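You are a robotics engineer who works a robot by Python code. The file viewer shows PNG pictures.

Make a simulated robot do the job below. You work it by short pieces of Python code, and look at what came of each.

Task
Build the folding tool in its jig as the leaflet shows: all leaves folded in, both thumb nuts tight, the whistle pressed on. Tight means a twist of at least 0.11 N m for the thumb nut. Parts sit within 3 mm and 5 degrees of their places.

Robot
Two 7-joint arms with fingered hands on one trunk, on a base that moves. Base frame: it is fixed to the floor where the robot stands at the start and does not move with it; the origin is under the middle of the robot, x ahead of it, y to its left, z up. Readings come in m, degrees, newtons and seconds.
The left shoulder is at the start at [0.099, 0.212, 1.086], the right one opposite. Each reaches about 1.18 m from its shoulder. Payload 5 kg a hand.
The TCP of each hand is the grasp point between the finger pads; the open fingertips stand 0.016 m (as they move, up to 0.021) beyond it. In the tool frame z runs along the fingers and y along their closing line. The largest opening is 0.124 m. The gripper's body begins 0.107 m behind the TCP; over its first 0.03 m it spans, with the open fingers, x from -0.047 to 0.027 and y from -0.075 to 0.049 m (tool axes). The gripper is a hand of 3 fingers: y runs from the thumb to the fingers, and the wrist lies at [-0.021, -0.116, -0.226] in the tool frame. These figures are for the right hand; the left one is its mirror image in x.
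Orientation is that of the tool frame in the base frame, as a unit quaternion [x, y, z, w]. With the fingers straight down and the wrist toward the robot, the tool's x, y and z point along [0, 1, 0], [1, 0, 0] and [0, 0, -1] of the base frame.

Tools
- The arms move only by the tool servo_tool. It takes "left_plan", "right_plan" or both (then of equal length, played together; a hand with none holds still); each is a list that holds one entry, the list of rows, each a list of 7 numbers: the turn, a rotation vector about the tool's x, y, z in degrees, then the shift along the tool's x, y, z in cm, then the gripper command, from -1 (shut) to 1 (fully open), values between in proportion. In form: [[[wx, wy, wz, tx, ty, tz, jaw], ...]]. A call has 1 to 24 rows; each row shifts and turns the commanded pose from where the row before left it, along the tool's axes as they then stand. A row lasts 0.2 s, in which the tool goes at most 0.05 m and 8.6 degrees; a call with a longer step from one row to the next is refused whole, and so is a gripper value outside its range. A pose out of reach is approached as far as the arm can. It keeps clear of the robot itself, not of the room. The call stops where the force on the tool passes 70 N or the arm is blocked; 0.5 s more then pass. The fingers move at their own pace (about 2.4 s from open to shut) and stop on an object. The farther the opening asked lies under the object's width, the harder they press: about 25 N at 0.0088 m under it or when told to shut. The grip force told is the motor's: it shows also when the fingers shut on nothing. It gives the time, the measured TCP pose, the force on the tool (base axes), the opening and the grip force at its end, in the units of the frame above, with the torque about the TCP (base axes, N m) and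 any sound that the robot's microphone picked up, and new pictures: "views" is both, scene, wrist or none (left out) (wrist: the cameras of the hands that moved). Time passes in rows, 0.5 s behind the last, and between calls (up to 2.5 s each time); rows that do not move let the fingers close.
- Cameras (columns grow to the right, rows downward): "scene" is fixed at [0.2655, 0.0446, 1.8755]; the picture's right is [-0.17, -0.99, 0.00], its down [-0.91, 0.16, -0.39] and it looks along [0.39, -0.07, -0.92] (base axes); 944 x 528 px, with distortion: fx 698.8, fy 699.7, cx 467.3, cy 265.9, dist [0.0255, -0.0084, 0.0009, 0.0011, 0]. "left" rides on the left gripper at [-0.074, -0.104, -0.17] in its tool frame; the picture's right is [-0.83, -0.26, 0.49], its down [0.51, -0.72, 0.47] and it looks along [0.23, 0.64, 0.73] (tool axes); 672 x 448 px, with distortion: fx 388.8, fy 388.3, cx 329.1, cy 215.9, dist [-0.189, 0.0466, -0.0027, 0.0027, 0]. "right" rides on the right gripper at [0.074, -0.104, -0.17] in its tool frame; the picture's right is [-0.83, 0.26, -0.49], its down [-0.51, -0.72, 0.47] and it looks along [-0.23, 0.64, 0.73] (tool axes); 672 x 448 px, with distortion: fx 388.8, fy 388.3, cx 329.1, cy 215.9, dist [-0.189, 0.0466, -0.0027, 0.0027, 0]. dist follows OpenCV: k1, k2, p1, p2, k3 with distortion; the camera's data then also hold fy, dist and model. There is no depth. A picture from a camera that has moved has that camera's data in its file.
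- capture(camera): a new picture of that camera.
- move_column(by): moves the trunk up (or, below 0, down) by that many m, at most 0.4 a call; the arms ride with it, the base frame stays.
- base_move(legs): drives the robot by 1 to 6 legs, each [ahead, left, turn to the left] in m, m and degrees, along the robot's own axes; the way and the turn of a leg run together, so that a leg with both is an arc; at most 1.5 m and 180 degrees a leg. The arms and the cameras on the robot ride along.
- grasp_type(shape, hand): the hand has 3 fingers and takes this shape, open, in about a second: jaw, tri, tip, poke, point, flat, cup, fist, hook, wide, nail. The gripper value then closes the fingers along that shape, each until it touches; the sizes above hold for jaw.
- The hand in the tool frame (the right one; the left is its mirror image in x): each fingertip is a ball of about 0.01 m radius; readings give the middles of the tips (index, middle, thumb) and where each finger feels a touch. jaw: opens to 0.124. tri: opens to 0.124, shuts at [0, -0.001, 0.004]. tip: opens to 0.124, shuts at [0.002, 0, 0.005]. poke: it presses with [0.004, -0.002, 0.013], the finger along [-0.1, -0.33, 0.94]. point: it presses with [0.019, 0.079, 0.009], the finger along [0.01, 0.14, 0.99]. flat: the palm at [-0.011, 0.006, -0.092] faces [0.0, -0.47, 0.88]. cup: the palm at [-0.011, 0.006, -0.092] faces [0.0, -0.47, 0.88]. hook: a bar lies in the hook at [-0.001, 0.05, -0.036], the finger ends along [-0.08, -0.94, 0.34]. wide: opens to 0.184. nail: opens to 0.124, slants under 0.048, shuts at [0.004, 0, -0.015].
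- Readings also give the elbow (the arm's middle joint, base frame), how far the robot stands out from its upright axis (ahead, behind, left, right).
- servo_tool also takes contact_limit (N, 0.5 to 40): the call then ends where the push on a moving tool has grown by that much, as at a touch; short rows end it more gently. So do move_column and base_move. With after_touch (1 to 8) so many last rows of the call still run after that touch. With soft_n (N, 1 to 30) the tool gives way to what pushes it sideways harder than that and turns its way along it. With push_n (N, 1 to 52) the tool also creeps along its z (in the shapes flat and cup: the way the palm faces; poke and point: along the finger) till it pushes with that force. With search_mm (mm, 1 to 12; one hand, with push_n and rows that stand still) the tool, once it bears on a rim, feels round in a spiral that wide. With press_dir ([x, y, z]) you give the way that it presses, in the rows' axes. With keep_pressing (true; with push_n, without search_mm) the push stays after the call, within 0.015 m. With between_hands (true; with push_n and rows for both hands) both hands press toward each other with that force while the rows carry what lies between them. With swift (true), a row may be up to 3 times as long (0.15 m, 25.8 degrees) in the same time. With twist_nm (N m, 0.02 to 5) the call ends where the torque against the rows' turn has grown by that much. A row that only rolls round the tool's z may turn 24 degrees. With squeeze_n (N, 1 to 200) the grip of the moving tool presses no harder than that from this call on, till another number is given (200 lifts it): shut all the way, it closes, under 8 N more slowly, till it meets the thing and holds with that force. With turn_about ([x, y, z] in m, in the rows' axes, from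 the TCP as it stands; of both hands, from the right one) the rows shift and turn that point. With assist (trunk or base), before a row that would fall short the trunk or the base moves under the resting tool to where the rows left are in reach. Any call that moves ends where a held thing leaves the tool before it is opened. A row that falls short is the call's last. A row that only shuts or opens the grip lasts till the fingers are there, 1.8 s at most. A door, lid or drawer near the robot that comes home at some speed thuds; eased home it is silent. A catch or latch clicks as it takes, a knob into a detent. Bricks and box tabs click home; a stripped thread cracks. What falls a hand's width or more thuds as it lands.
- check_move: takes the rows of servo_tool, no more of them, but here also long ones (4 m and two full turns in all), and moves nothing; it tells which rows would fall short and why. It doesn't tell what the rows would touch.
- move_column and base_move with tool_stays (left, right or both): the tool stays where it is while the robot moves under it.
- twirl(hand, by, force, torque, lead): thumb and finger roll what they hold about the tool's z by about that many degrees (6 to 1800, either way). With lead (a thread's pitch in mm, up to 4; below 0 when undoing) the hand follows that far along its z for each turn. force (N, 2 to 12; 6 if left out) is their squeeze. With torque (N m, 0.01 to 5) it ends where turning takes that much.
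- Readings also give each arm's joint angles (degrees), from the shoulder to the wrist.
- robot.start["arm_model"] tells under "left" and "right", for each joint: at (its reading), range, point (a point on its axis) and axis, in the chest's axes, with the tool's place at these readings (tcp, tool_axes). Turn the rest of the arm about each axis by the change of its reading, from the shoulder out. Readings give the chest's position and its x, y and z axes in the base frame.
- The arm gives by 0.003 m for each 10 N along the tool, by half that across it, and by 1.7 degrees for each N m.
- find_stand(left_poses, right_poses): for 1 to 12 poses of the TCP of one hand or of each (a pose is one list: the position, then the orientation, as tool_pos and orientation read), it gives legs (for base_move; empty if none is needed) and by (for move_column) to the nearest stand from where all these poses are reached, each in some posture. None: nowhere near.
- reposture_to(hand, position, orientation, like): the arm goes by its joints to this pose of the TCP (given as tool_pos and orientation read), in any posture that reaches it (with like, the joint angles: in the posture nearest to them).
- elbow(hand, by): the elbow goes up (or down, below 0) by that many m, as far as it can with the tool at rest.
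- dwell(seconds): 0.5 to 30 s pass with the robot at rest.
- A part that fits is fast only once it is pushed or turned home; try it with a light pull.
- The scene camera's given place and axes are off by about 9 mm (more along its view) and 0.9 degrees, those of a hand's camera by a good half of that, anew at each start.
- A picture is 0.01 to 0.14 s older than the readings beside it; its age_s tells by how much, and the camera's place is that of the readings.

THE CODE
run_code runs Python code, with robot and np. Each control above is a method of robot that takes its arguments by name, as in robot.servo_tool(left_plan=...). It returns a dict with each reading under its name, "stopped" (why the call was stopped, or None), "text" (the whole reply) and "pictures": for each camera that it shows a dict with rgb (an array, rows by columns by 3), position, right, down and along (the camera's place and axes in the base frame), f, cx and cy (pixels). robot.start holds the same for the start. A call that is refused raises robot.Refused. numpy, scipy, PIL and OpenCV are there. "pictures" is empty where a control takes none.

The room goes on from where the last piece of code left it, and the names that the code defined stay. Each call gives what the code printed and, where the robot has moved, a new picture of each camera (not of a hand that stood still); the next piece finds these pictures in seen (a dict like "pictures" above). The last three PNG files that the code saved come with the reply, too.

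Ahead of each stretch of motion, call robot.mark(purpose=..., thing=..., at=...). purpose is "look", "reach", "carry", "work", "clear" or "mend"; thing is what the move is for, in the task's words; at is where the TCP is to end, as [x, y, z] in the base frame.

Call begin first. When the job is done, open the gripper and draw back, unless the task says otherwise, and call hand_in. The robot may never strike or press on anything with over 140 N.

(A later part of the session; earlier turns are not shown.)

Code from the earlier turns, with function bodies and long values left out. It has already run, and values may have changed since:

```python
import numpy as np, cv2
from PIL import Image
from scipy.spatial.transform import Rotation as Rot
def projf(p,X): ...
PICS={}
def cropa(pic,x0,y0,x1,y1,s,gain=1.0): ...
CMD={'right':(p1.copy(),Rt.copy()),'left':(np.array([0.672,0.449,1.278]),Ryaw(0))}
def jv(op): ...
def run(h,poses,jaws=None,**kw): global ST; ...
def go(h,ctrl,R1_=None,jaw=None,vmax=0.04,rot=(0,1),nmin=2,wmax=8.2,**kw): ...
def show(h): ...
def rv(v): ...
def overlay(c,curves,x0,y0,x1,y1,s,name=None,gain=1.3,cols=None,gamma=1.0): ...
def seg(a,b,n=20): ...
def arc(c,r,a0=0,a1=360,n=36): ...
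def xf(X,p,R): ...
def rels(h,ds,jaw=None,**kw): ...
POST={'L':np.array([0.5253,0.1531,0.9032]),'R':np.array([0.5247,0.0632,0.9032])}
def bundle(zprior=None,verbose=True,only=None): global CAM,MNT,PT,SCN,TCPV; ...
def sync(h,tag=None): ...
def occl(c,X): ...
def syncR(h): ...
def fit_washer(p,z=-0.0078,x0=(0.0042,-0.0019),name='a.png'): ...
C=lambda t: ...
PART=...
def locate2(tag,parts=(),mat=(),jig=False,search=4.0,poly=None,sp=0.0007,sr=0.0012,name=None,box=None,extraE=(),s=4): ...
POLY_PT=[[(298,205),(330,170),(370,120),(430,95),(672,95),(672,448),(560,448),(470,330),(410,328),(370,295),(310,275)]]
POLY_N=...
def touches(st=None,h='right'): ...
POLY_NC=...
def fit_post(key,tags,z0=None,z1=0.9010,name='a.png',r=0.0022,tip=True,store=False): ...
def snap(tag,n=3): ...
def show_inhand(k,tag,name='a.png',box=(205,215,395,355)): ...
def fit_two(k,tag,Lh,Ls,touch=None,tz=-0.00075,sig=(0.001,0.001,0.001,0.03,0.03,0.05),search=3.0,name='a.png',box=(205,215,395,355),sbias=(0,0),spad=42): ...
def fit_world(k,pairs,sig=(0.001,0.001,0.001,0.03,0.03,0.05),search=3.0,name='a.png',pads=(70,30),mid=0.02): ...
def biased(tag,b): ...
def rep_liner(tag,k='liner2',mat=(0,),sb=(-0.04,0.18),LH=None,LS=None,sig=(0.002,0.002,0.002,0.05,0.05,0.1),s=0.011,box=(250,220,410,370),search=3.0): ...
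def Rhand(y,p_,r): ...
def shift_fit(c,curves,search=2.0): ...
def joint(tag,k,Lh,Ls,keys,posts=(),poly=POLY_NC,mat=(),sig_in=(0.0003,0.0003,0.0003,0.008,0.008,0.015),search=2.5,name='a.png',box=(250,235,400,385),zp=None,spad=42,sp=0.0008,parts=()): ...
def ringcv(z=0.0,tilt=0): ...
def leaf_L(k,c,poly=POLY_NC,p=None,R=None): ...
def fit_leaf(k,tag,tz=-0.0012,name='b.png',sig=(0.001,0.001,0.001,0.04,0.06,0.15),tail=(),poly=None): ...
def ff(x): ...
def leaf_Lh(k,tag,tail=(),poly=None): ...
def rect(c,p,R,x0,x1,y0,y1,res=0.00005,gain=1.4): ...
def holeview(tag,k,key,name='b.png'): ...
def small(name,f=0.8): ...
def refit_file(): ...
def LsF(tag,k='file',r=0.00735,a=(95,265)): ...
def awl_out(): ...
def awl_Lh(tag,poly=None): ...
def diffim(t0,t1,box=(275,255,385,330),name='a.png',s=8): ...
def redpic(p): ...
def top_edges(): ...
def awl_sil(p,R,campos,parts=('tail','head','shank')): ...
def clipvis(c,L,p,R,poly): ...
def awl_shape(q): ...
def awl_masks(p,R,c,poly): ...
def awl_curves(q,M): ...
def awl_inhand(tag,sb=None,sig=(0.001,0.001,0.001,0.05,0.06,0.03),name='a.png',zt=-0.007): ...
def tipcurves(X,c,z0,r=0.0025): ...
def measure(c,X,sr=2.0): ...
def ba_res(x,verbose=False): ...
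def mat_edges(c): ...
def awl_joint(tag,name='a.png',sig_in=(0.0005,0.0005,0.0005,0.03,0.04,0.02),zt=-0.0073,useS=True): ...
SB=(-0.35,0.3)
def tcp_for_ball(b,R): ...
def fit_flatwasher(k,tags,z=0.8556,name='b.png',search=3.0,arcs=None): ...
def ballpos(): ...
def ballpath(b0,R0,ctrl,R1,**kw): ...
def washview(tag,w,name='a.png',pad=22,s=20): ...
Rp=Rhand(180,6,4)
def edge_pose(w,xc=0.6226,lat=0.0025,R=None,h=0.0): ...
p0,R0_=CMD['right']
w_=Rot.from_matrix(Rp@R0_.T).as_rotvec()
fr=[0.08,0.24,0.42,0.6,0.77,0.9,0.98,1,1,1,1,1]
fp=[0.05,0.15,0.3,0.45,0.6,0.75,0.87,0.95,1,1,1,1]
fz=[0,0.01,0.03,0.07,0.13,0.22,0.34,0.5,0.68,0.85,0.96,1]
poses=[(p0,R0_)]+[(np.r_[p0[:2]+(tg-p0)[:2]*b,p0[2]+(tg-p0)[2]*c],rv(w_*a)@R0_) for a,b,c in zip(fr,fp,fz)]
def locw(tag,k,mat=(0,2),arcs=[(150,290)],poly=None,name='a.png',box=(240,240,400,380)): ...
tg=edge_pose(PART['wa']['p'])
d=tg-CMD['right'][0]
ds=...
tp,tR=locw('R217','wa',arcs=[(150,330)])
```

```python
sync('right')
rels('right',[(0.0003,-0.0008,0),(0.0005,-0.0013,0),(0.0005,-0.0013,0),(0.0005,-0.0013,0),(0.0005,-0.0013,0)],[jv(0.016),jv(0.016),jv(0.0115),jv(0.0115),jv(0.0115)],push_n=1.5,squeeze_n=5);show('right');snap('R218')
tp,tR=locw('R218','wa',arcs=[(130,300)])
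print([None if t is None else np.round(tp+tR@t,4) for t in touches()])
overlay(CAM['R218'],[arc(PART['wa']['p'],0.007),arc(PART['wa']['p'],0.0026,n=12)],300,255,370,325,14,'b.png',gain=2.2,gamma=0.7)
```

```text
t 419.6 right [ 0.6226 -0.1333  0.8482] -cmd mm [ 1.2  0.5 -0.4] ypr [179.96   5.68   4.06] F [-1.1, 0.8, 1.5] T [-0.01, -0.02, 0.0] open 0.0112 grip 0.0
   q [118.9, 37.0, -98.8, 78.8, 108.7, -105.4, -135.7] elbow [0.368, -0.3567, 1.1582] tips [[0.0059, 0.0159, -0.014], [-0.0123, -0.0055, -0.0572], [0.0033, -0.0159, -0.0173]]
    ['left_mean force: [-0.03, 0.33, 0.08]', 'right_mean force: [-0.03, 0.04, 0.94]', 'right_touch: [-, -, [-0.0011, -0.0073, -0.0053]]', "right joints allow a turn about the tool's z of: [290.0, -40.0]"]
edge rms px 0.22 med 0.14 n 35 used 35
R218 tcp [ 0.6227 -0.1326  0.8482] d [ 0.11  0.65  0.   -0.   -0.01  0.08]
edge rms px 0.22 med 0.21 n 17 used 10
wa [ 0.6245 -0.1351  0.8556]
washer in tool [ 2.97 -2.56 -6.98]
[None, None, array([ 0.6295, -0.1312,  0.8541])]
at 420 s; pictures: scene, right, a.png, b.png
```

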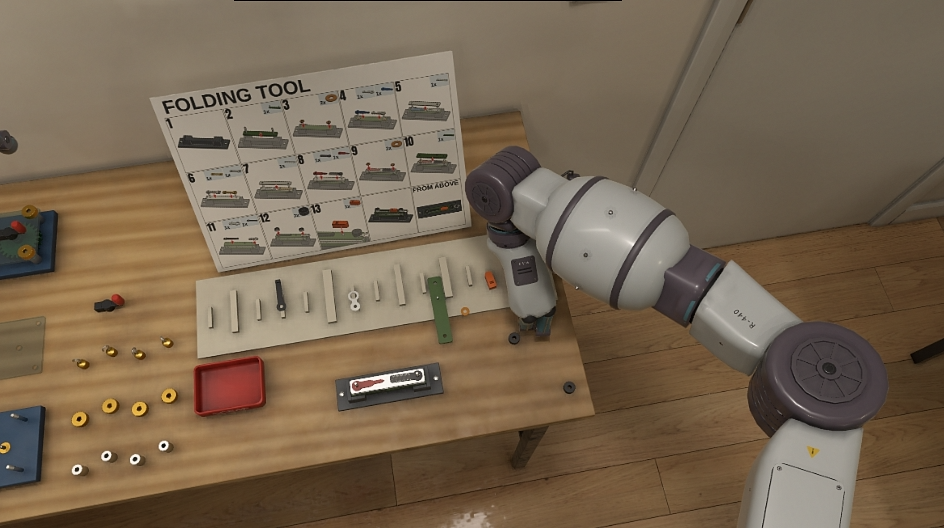

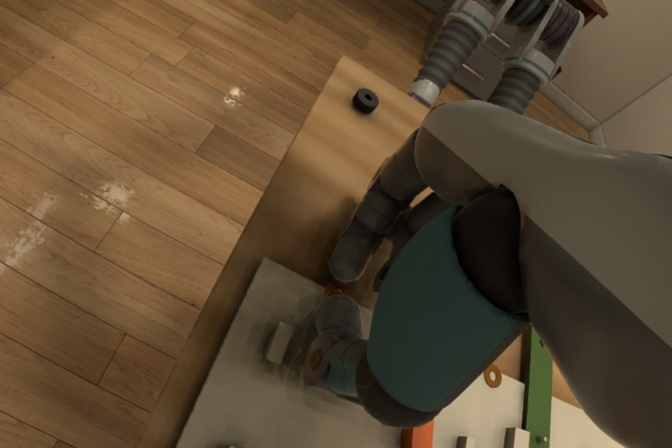

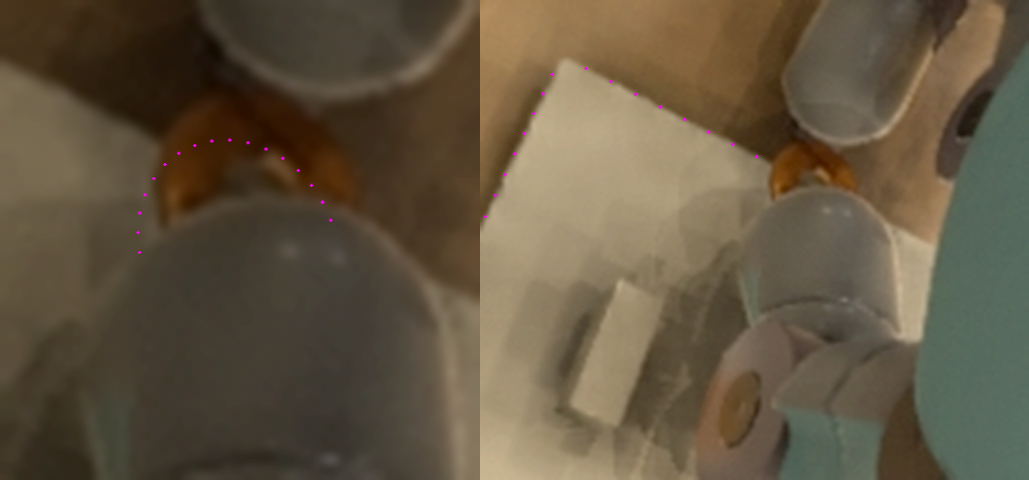

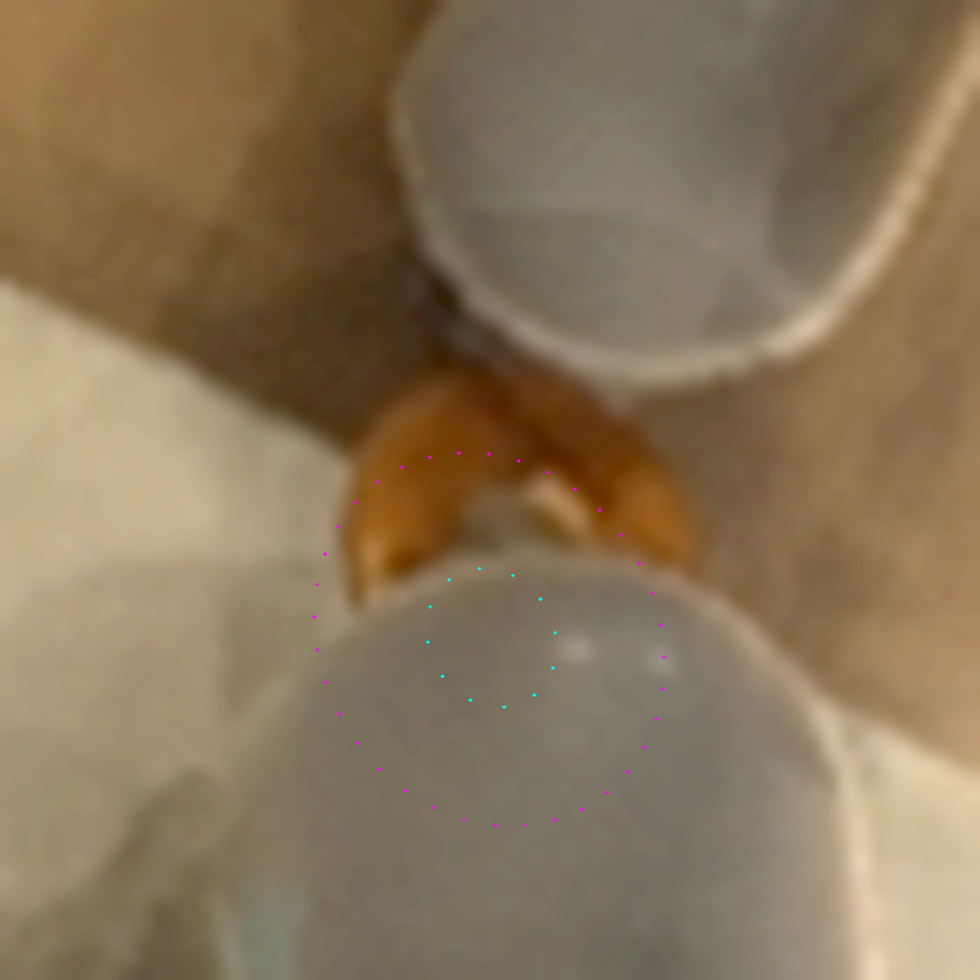

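```python
PART['wa']['p']=np.array([0.6212,-0.1348,0.8556]);fit_flatwasher('wa',['R218'],arcs=[[(95,290)]],name=None)
tp,tR=TCPV['R218'];print(np.round(tR.T@(PART['wa']['p']-tp)*1000,2))
sync('right');p0,R0_=CMD['right'];piv=np.array([-0.001,-0.0075,-0.0058]);pw=p0+R0_@piv
poses=[(p0,R0_)]
for f in (0.3,0.7,1.0,1.0):
    R=Rhand(180,6+3.0*f,4);poses.append((pw+[0.0006*f,0,0]-R@piv,R))
run('right',poses,push_n=1.5);show('right');snap('R219')
tp,tR=locw('R219','wa',arcs=[(95,290)])
print([None if t is None else np.round(tp+tR@t,4) for t in touches()])
overlay(CAM['R219'],[arc(PART['wa']['p'],0.007),arc(PART['wa']['p'],0.0026,n=12)],300,255,370,325,14,'b.png',gain=2.2,gamma=0.7)
```

```text
edge rms px 0.22 med 0.10 n 19 used 19
wa [ 0.6201 -0.1352  0.8556]
[ 3.1   1.83 -7.41]
t 420.9 right [ 0.6238 -0.1338  0.8487] -cmd mm [ 0.3 -0.5  0.9] ypr [179.99   8.68   4.14] F [0.0, -0.3, 0.6] T [0.0, 0.01, 0.0] open 0.0113 grip 0.0
   q [119.2, 38.3, -98.5, 81.5, 106.8, -103.1, -134.5] elbow [0.3615, -0.3705, 1.1635] tips [[0.0059, 0.0159, -0.014], [-0.0123, -0.0055, -0.0572], [0.0023, -0.0175, -0.0159]]
    ['right_touch: [-, -, [-0.0027, -0.0103, -0.0049]]', "right joints allow a turn about the tool's z of: [290.0, -50.0]"]
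edge rms px 0.18 med 0.15 n 35 used 35
R219 tcp [ 0.6235 -0.1332  0.8489] d [-0.28  0.56  0.17 -0.   -0.01  0.06]
edge rms px 0.21 med 0.12 n 19 used 18
wa [ 0.6204 -0.1353  0.8556]
washer in tool [ 2.6   2.08 -6.96]
[None, None, array([ 0.633 , -0.1302,  0.8551])]
at 421 s; pictures: scene, right, a.png, b.png
```

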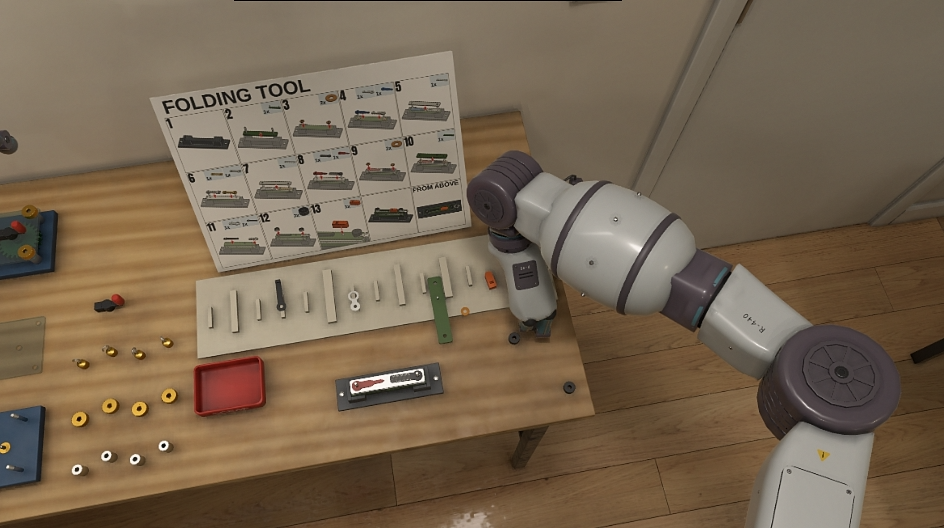

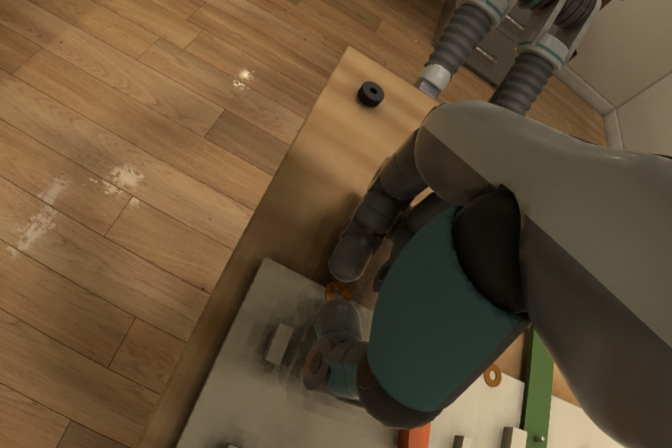

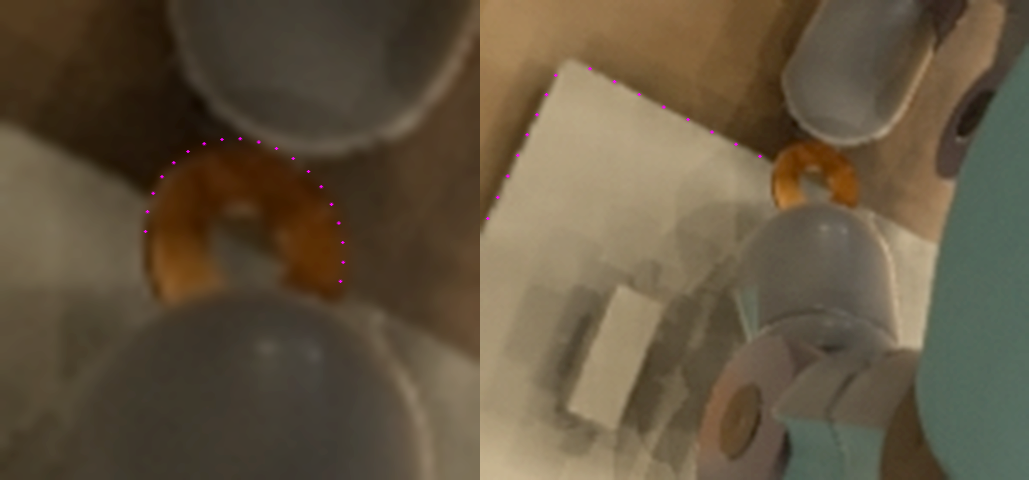

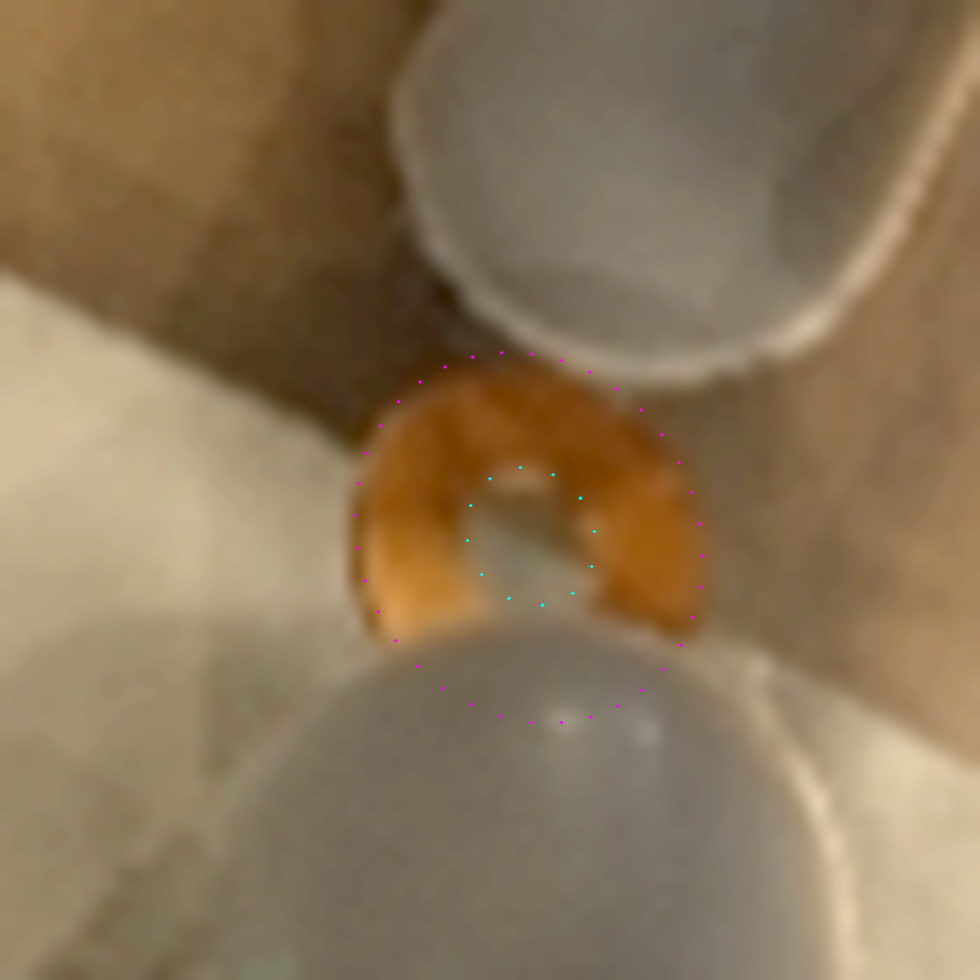

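```python
sync('right');p0,R0_=CMD['right'];pw=p0+R0_@piv
poses=[(p0,R0_)]
for f in (0.0,0.3,0.7,1.0,1.0,1.0):
    R=Rhand(180,9+1.2*f,4);poses.append((pw+[-0.0012*f,0,0]-R@piv,R))
run('right',poses,-1.0,push_n=1.5,squeeze_n=2);show('right');snap('R220')
tp,tR,E=locate2('R220',mat=(0,2),poly=POLY_N+[projf(CAM['R219'],arc(PART['wa']['p'],0.011,n=12))])
print([None if t is None else np.round(tp+tR@t,4) for t in touches()])
Image.fromarray(np.hstack([(255*(cropa(PICS[t],300,255,370,325,9,g)/255.)**0.7).astype(np.uint8) for t,g in (('R219',2.2),('R220',2.2),('R28',1.6))])).save('b.png')
```

```text
t 422.6 right [ 0.6214 -0.1332  0.8482] -cmd mm [-1.3  0.6 -0.4] ypr [-179.99    9.9     3.91] F [0.8, -0.4, 1.4] T [0.02, 0.02, -0.03] open 0.0051 grip 2.1
   q [119.1, 38.9, -98.2, 82.8, 106.1, -102.2, -134.0] elbow [0.3589, -0.372, 1.1612] tips [[0.0058, 0.0112, -0.0155], [-0.012, -0.0044, -0.0616], [0.0019, -0.0136, -0.0172]]
    ['left_mean force: [0.4, -0.06, -0.15]', 'right_mean force: [-0.09, 0.19, 1.91]', 'right_touch: [[0.0025, 0.0053, -0.0084], -, [0.0011, -0.0066, -0.0071]]', "right joints allow a turn about the tool's z of: [280.0, -50.0]"]
edge rms px 0.21 med 0.12 n 34 used 34
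R220 tcp [ 0.6222 -0.1327  0.8479] d [ 0.78  0.5  -0.26 -0.   -0.    0.06]
[array([ 0.6155, -0.1346,  0.8555]), None, array([ 0.6275, -0.1333,  0.8561])]
at 423 s; pictures: scene, right, b.png
```

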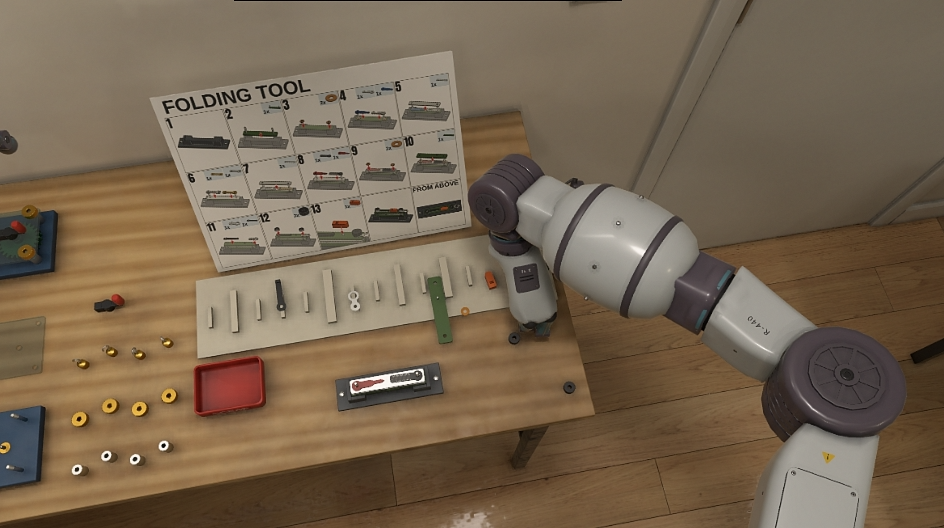

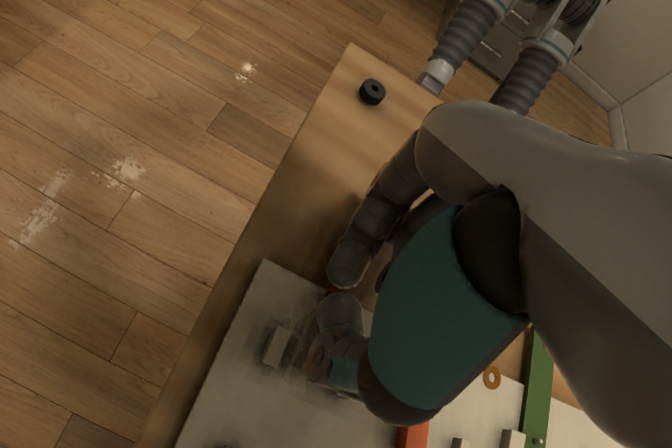

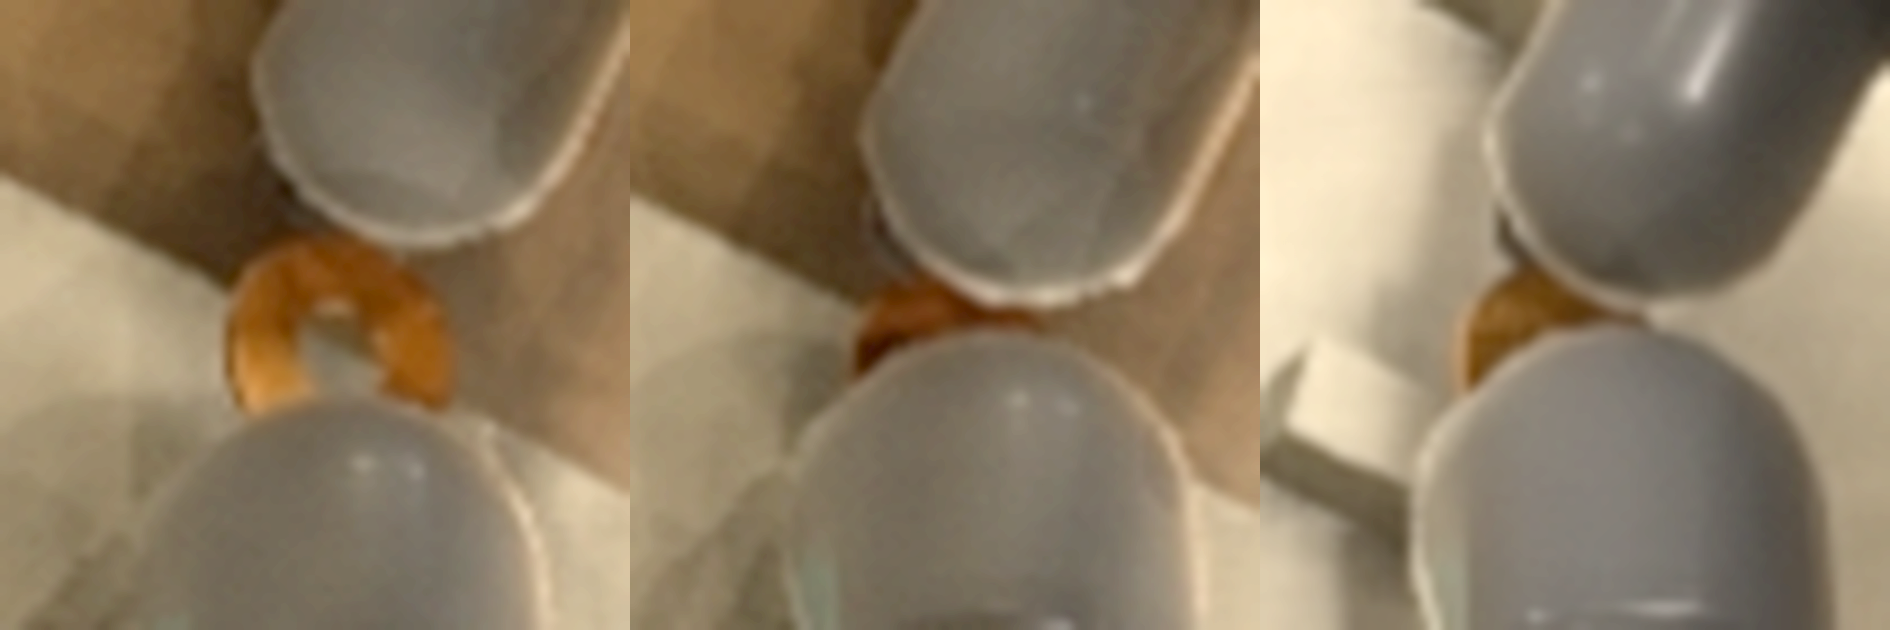

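```python
sync('right');syncR('right')
robot.mark(purpose='carry',thing='washer',at=[0.526,0.066,0.891])
rels('right',[(0,0,0),(0,0,0.0005),(0,0,0.002),(0,0,0.005),(0,0,0.008)],-1.0,squeeze_n=5);show('right');snap('R221')
ST=robot.dwell(seconds=1.0);show('right');snap('R222')
diffim('R221','R222',box=(300,255,370,325),s=9)
print(PICS['R28']['tips'],PICS['R35']['tips'])
```

```text
t 423.9 right [ 0.6203 -0.1334  0.8546] -cmd mm [-1.1 -0.2 -1.6] ypr [-179.99    9.98    3.82] F [0.6, -0.3, 0.2] T [-0.01, 0.0, 0.02] open 0.004 grip 4.3
   q [119.4, 39.1, -97.9, 83.0, 106.4, -102.7, -133.8] elbow [0.3577, -0.3754, 1.1647] tips [[0.0058, 0.0108, -0.0145], [-0.0118, -0.0031, -0.0692], [0.0019, -0.0136, -0.0172]]
    ['right_touch: [[0.0029, 0.0049, -0.0074], -, [0.0054, -0.0081, -0.0076]]', "right joints allow a turn about the tool's z of: [280.0, -50.0]"]
t 424.9 right [ 0.6205 -0.1334  0.8543] -cmd mm [-0.9 -0.2 -1.9] ypr [-179.99    9.98    3.82] F [-1.1, -0.1, -0.9] T [-0.04, -0.02, 0.0] open 0.004 grip 5.2
   q [119.4, 39.0, -97.9, 83.0, 106.4, -102.7, -133.8] elbow [0.3577, -0.3754, 1.1647] tips [[0.0058, 0.0108, -0.0145], [-0.0118, -0.0031, -0.0692], [0.0019, -0.0136, -0.0172]]
    ['left_mean force: [-0.12, -0.15, -0.05]', 'right_mean force: [0.33, 0.07, -0.03]', 'right_touch: [[0.0033, 0.006, -0.0066], -, [0.0054, -0.0092, -0.0071]]']
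[[ 0.0059  0.011  -0.0134]
 [-0.0119 -0.0036 -0.0679]
 [ 0.0037 -0.0141 -0.0166]] [[ 0.0061  0.0108 -0.0145]
 [-0.0126 -0.004  -0.0677]
 [ 0.0031 -0.0137 -0.0158]]
at 425 s; pictures: scene, right, a.png
```

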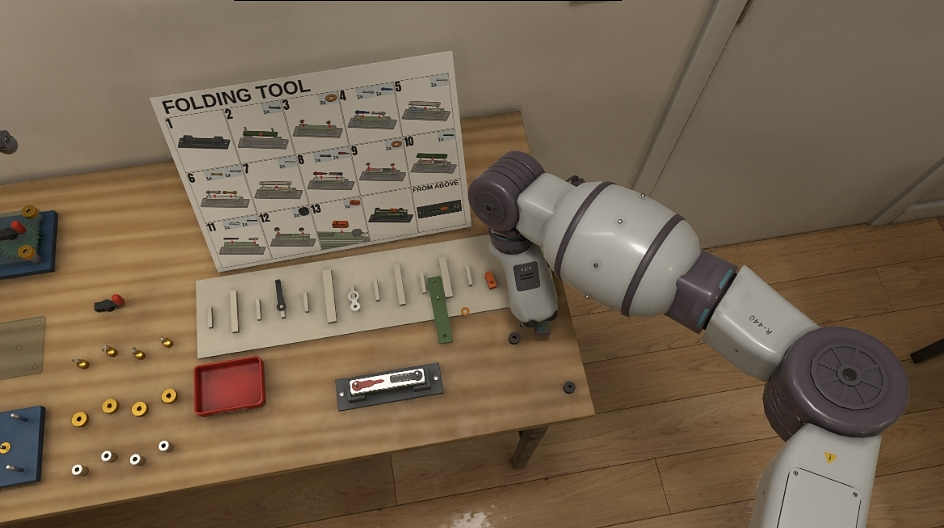

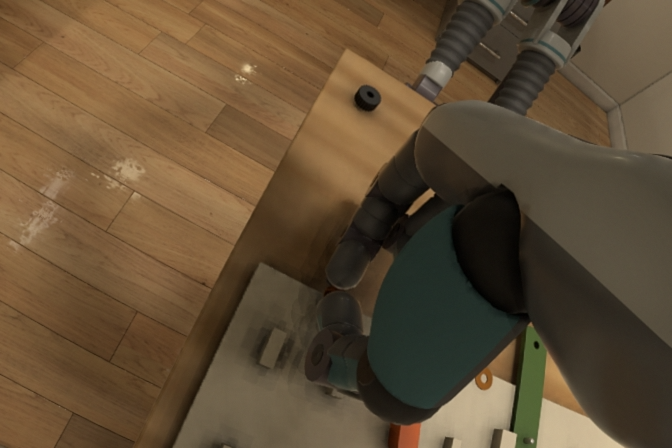

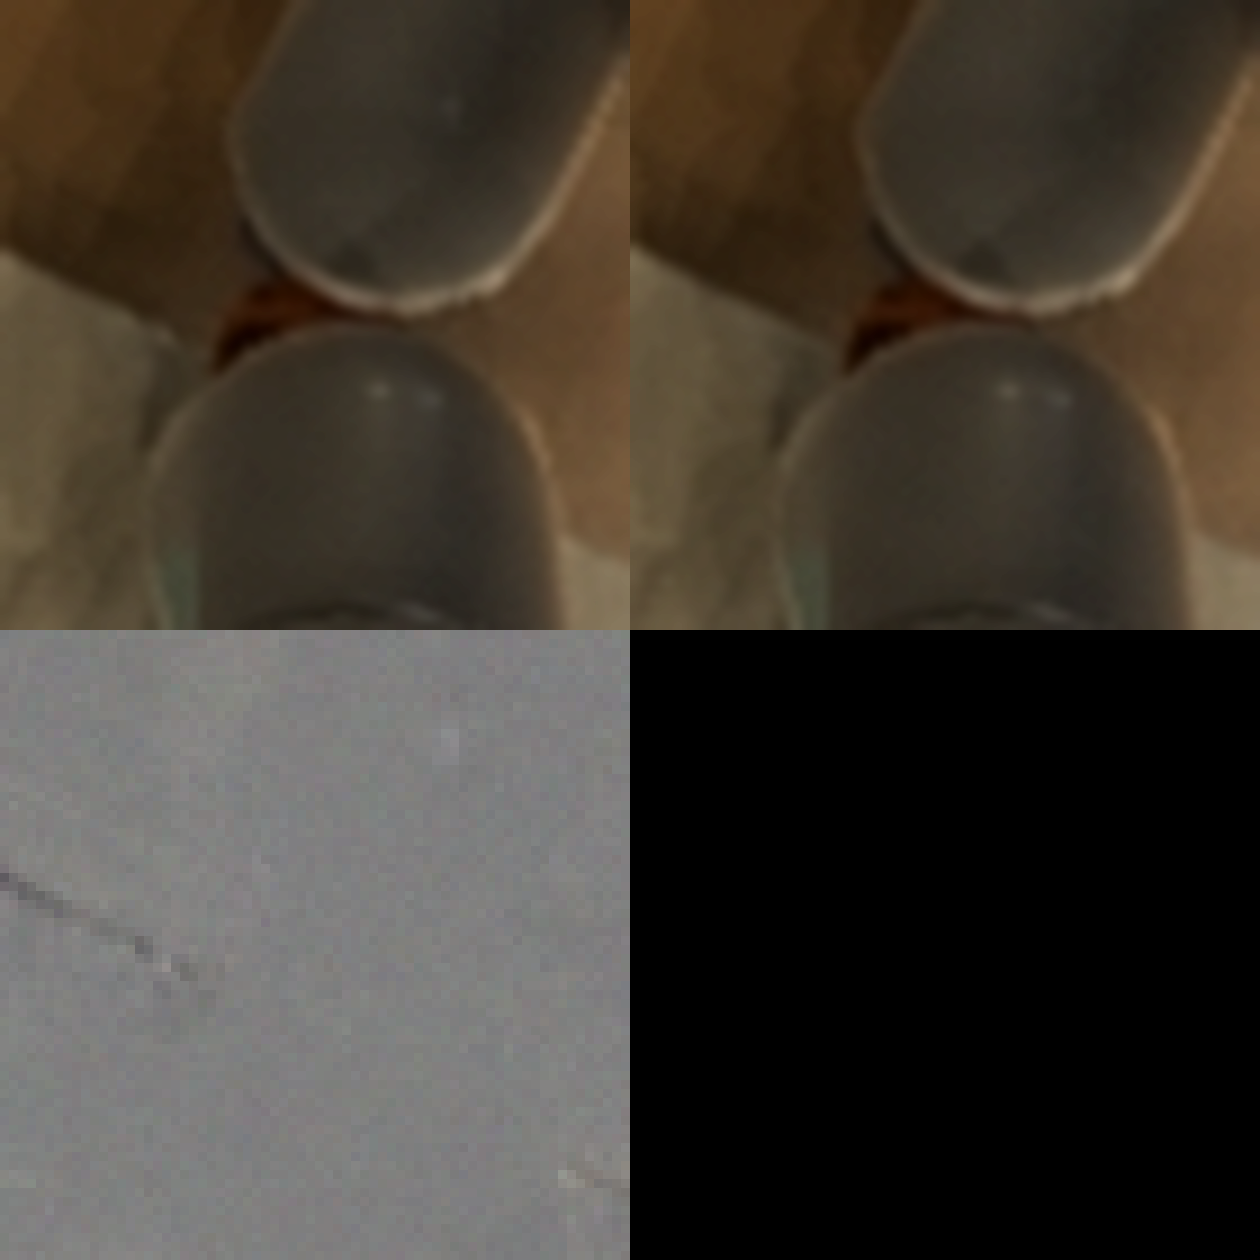

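```python
hw=fit_washer(PICS['R222'],name='a.png')
for t in ('R28','R29','R35','R36'): 
    try: print(t,fit_washer(PICS[t],name=None))
    except Exception as e: print(e)
locate2('R199',mat=(0,),jig=True,poly=POLY_N)
locate2('R204',mat=(0,),jig=True,poly=POLY_PT)
print(POST)
for tg_ in (['R199'],['R204'],['R205'],['R199','R205']): fit_post('R',tg_,name='b.png')
Image.fromarray(np.hstack([cropa(PICS[t],270,235,400,365,5,1.6) for t in ('R29','R30','R31')])).save('c.png');small('c.png')
```

```text
edge rms px 0.30 med 0.21 n 19 used 19
washer [ 0.003  -0.0017]
edge rms px 0.16 med 0.08 n 19 used 16
washer [ 0.004  -0.0015]
R28 [ 0.004  -0.0015 -0.0068]
edge rms px 0.25 med 0.13 n 19 used 18
washer [ 0.004  -0.0016]
R29 [ 0.004  -0.0016 -0.0068]
edge rms px 0.27 med 0.10 n 19 used 17
washer [ 0.0034 -0.0015]
R35 [ 0.0034 -0.0015 -0.0068]
edge rms px 0.25 med 0.14 n 19 used 17
washer [ 0.0034 -0.0018]
R36 [ 0.0034 -0.0018 -0.0068]
edge rms px 0.12 med 0.09 n 111 used 104
R199 tcp [0.5279 0.1235 0.9185] d [ 0.12 -0.33  0.6  -0.02 -0.01 -0.03]
edge rms px 0.13 med 0.08 n 243 used 241
R204 tcp [ 0.6452 -0.0607  0.867 ] d [-0.81  0.01 -0.53  0.07  0.03 -0.1 ]
{'L': array([0.5264, 0.1524, 0.9025]), 'R': array([0.5258, 0.0623, 0.9025])}
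edge rms px 0.28 med 0.21 n 33 used 29
R shift mm [ 0.37 -0.05  2.43 -0.16]
edge rms px 0.27 med 0.17 n 33 used 30
R shift mm [0.57 0.07 2.36 0.12]
edge rms px 0.24 med 0.12 n 33 used 31
R shift mm [0.53 0.08 2.27 0.18]
edge rms px 0.27 med 0.15 n 66 used 59
R shift mm [0.54 0.01 2.31 0.22]
at 425 s; pictures: a.png, b.png, c.png
```

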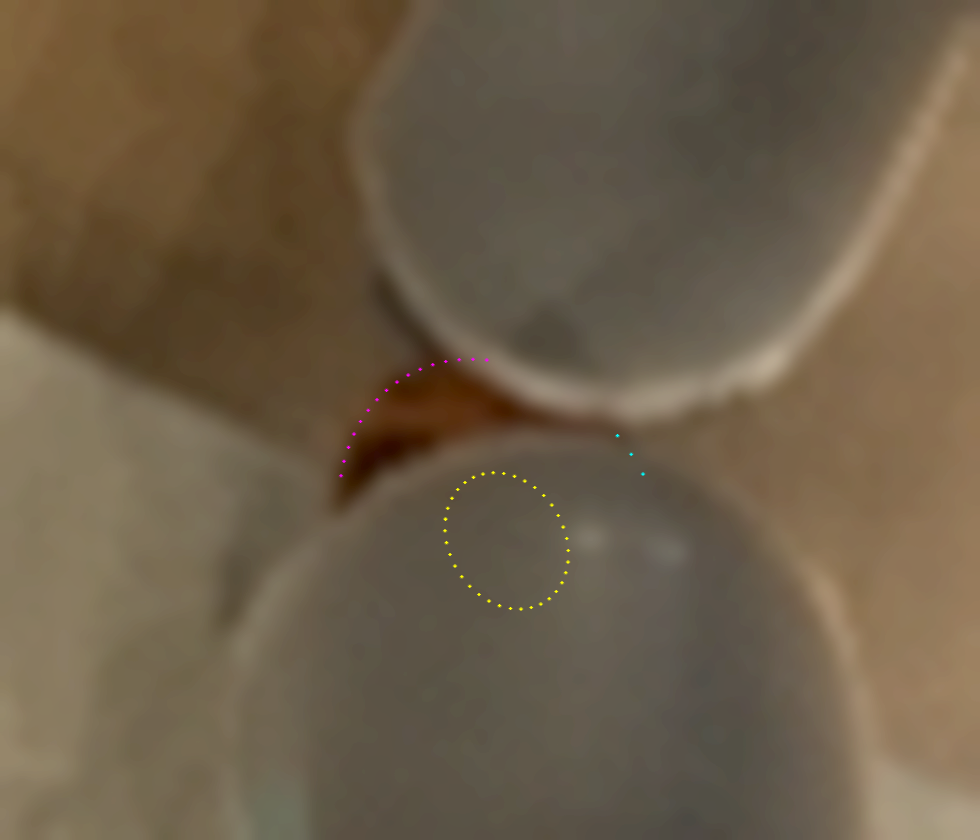

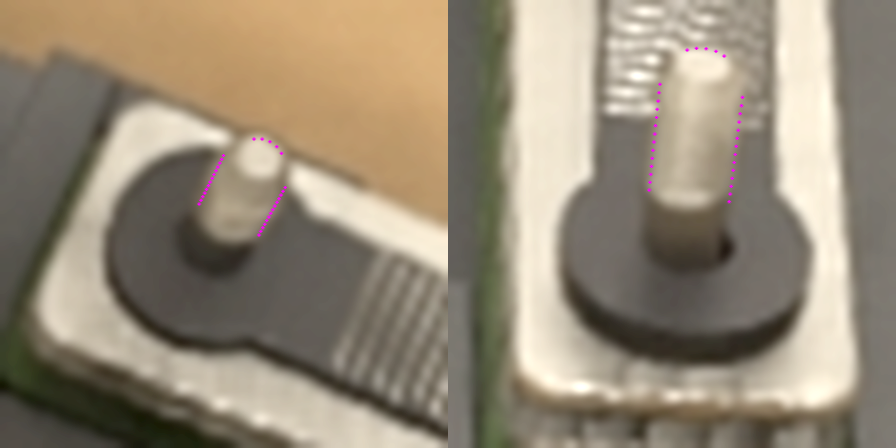

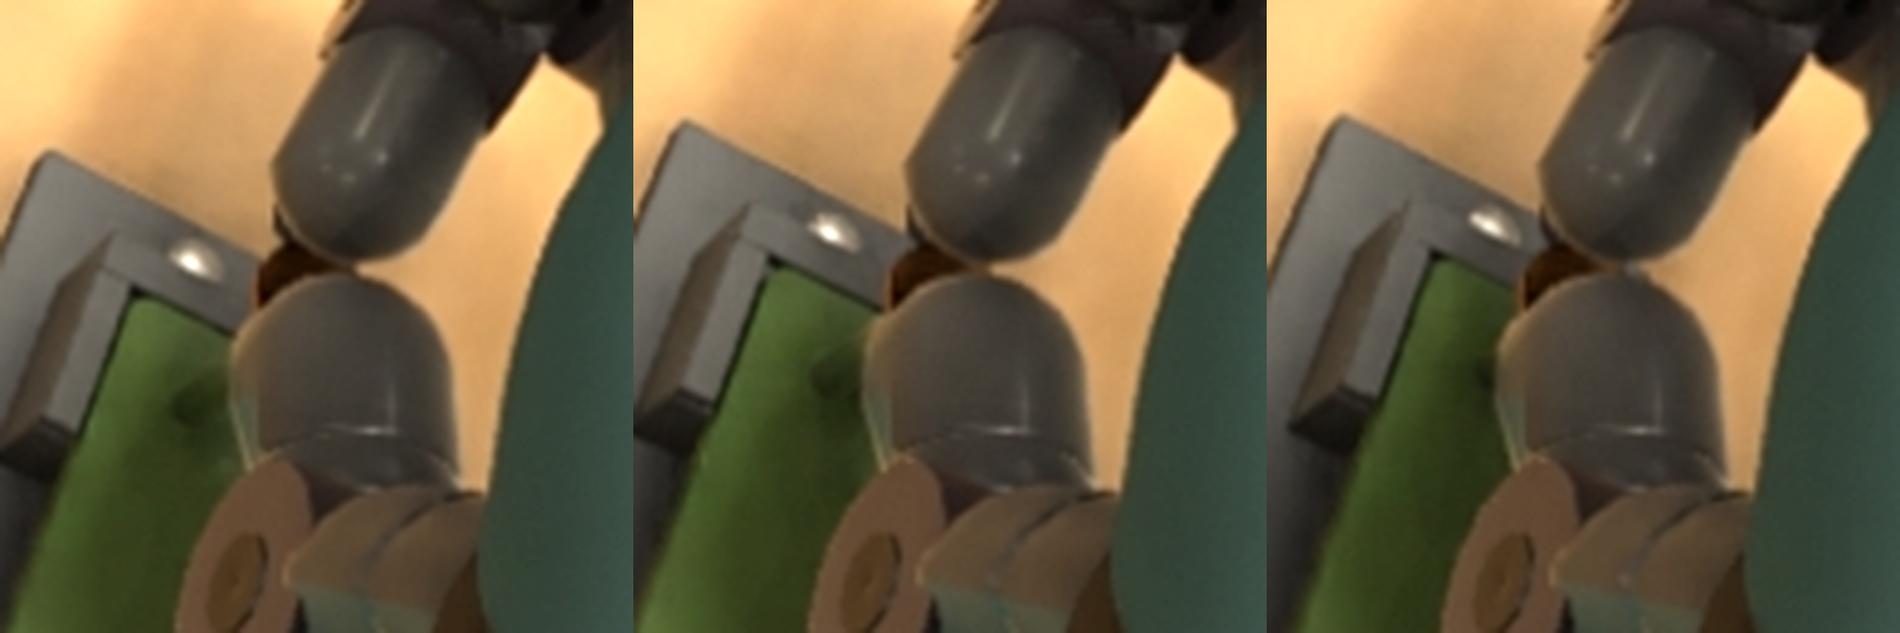

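```python
POST['R']=np.array([0.5263,0.0623,0.9025]);HW=np.array([0.0031,-0.0017,-0.0068])
Rw=Rhand(176,0,3)
def wpose(key,h,R=None,hw=None):
    R=Rw if R is None else R;return POST[key]+[0,0,h]-R@(HW if hw is None else hw)
tg=wpose('R',0.006);print(tg)
robot.mark(purpose='carry',thing='washer',at=np.round(wpose('R',-0.004),4).tolist())
sync('right');p0=CMD['right'][0]
go('right',[p0+[0,0,0.06],tg+[0.02,-0.04,0.03],tg+[0,0,0.02],tg],Rw,vmax=0.03,rot=(0.1,0.8))
show('right');snap('R223')
def washcheck(tag,key,refit=True,mat=(0,),name='a.png'):
    global HW
    tp,tR,E=locate2(tag,mat=mat,jig=True,poly=POLY_NC+[projf(PICS[tag],PICS[tag]['tp']+arc(HW,0.010,n=12)@PICS[tag]['tR'].T)],search=4.5)
    if refit: print('in hand',fit_washer(PICS[tag],x0=HW[:2],name=None))
    hole=tp+tR@HW;d=POST[key]-hole;print('-read',np.round((tp-PICS[tag]['tp'])*1000,2),'post - hole mm',np.round(d*1000,2))
    post=seg(POST[key]-[0,0,0.014],POST[key],10);cv=[post,xf(arc([0,0,-0.001],0.007),hole,tR)]
    i1=overlay(CAM[tag],E+cv,230,235,400,385,6,gain=1.7,gamma=0.7,cols=[(0,255,255)]*len(E)+[(255,0,255),(0,255,0)])
    cS=biased('S'+tag,SB);u,v=np.round(projf(cS,hole)[0]).astype(int)
    i2=overlay(cS,cv,u-25,v-25,u+25,v+25,18,gain=1.3,gamma=0.75)
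    Image.fromarray(np.hstack([i1,i2])).save(name);small(name);return d
d=washcheck('R223','R')
```

```text
[0.5248 0.0652 0.9015]
t 428.0 right [0.5249 0.0676 0.9019] -cmd mm [0.1 2.4 0.4] ypr [176.19   0.19   3.16] F [0.3, 0.1, 0.2] T [-0.02, 0.01, -0.07] open 0.0038 grip 5.3
   q [119.5, 26.5, -94.7, 89.0, 121.7, -101.6, -110.5] elbow [0.4096, -0.2821, 1.1683] tips [[0.0058, 0.0108, -0.0145], [-0.0118, -0.0031, -0.0692], [0.0019, -0.0136, -0.0172]]
    ['right_touch: [[0.0022, 0.0049, -0.0065], -, [0.005, -0.0083, -0.0068]]', "right joints allow a turn about the tool's z of: [260.0, -70.0]"]
edge rms px 0.11 med 0.08 n 89 used 82
R223 tcp [0.5255 0.0671 0.9013] d [ 0.57 -0.52 -0.62 -0.    0.   -0.03]
edge rms px 0.26 med 0.11 n 19 used 18
washer [ 0.003  -0.0017]
in hand [ 0.003  -0.0017 -0.0068]
-read [ 0.57 -0.52 -0.62] post - hole mm [-0.66 -1.95 -5.75]
at 428 s; pictures: scene, right, a.png
```

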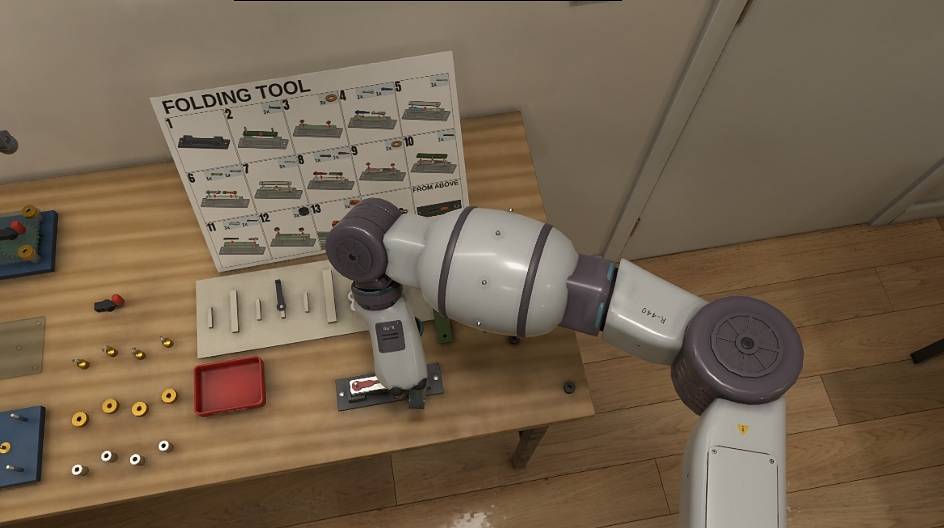

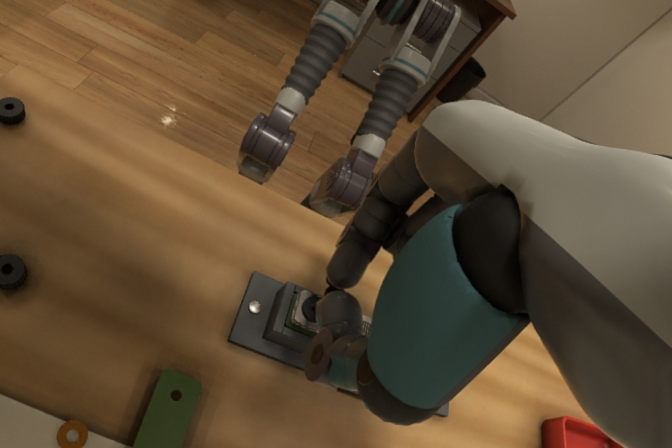

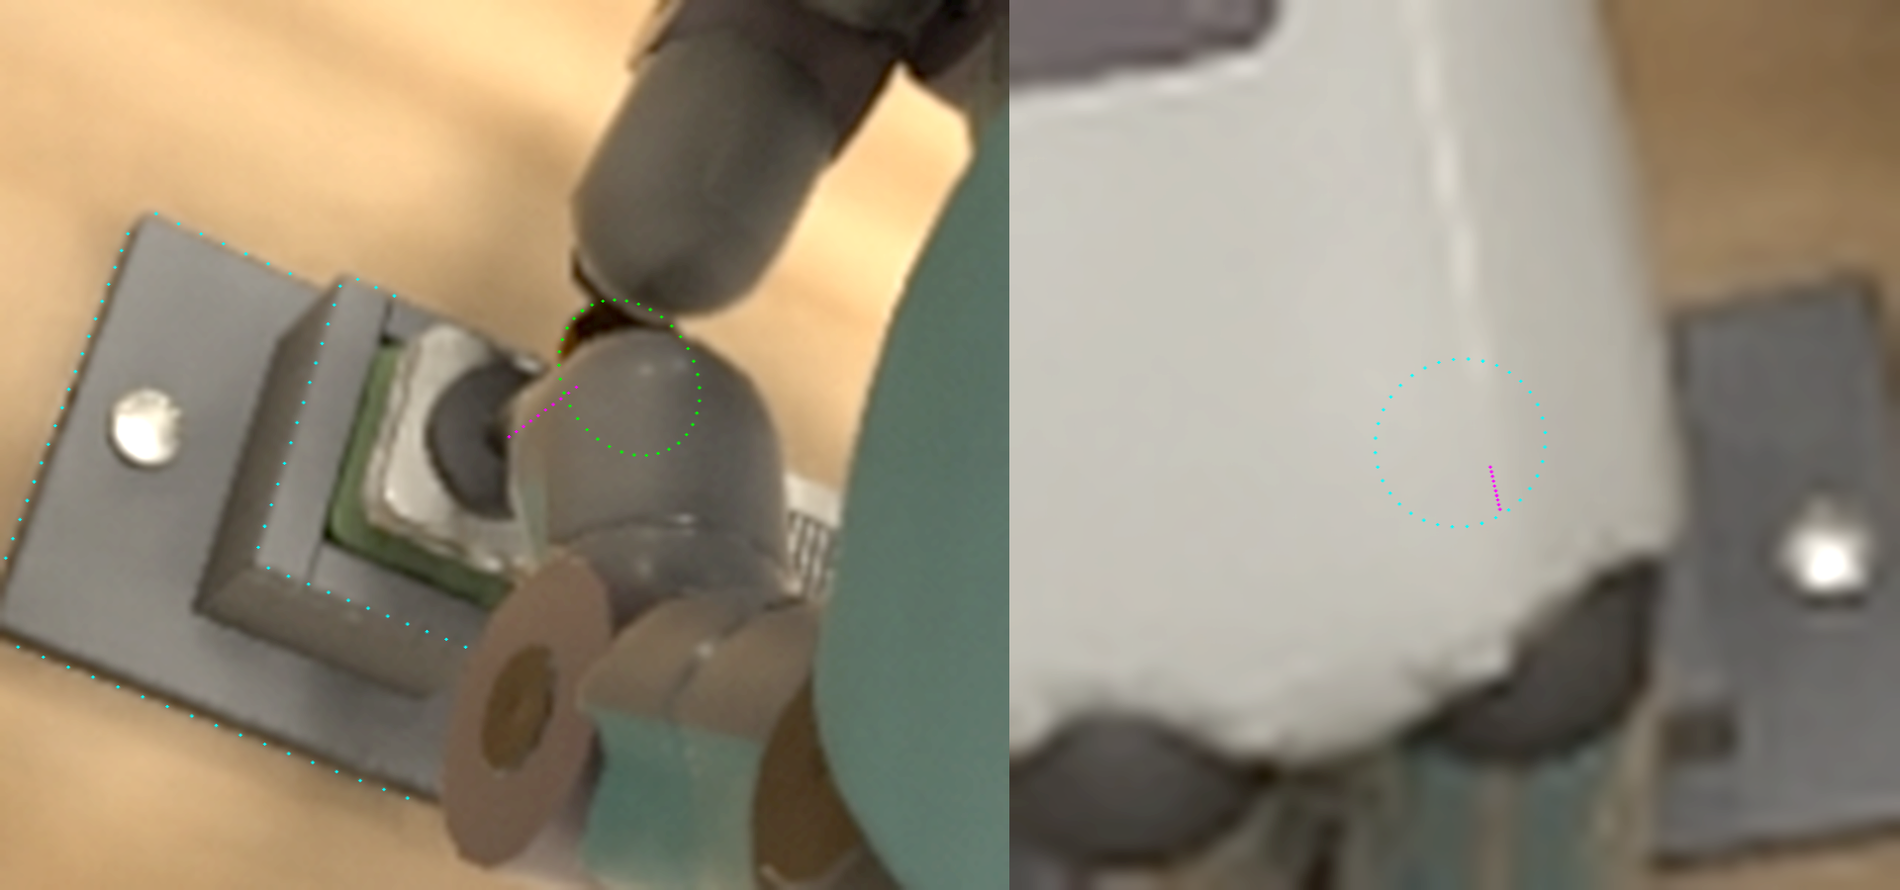

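```python
sync('right','R223');syncR('right')
dd=np.array([d[0]*0.85,d[1]*0.8,d[2]+0.0016])
rels('right',[dd*f for f in (0.35,0.75,1.0,1.0)],-1.0);show('right');snap('R224')
d=washcheck('R224','R')
```

```text
t 428.8 right [0.5252 0.0651 0.8982] -cmd mm [ 0.3 -0.4  1.1] ypr [176.03   0.27   3.07] F [0.3, 0.3, 0.1] T [-0.03, -0.01, 0.01] open 0.0038 grip 5.4
   q [119.3, 26.7, -94.8, 89.1, 121.4, -101.5, -110.7] elbow [0.4101, -0.2811, 1.1654] tips [[0.0058, 0.0108, -0.0145], [-0.0118, -0.0031, -0.0692], [0.0019, -0.0136, -0.0172]]
    ['right_touch: [[0.003, 0.0056, -0.0077], -, [0.0047, -0.0085, -0.0068]]', "right joints allow a turn about the tool's z of: [260.0, -70.0]"]
edge rms px 0.11 med 0.08 n 86 used 82
R224 tcp [0.5257 0.0645 0.8979] d [ 0.48 -0.58 -0.32  0.01 -0.    0.03]
edge rms px 0.24 med 0.12 n 19 used 17
washer [ 0.003  -0.0016]
in hand [ 0.003  -0.0016 -0.0068]
-read [ 0.48 -0.58 -0.32] post - hole mm [-0.86  0.62 -2.35]
at 429 s; pictures: scene, right, a.png
```

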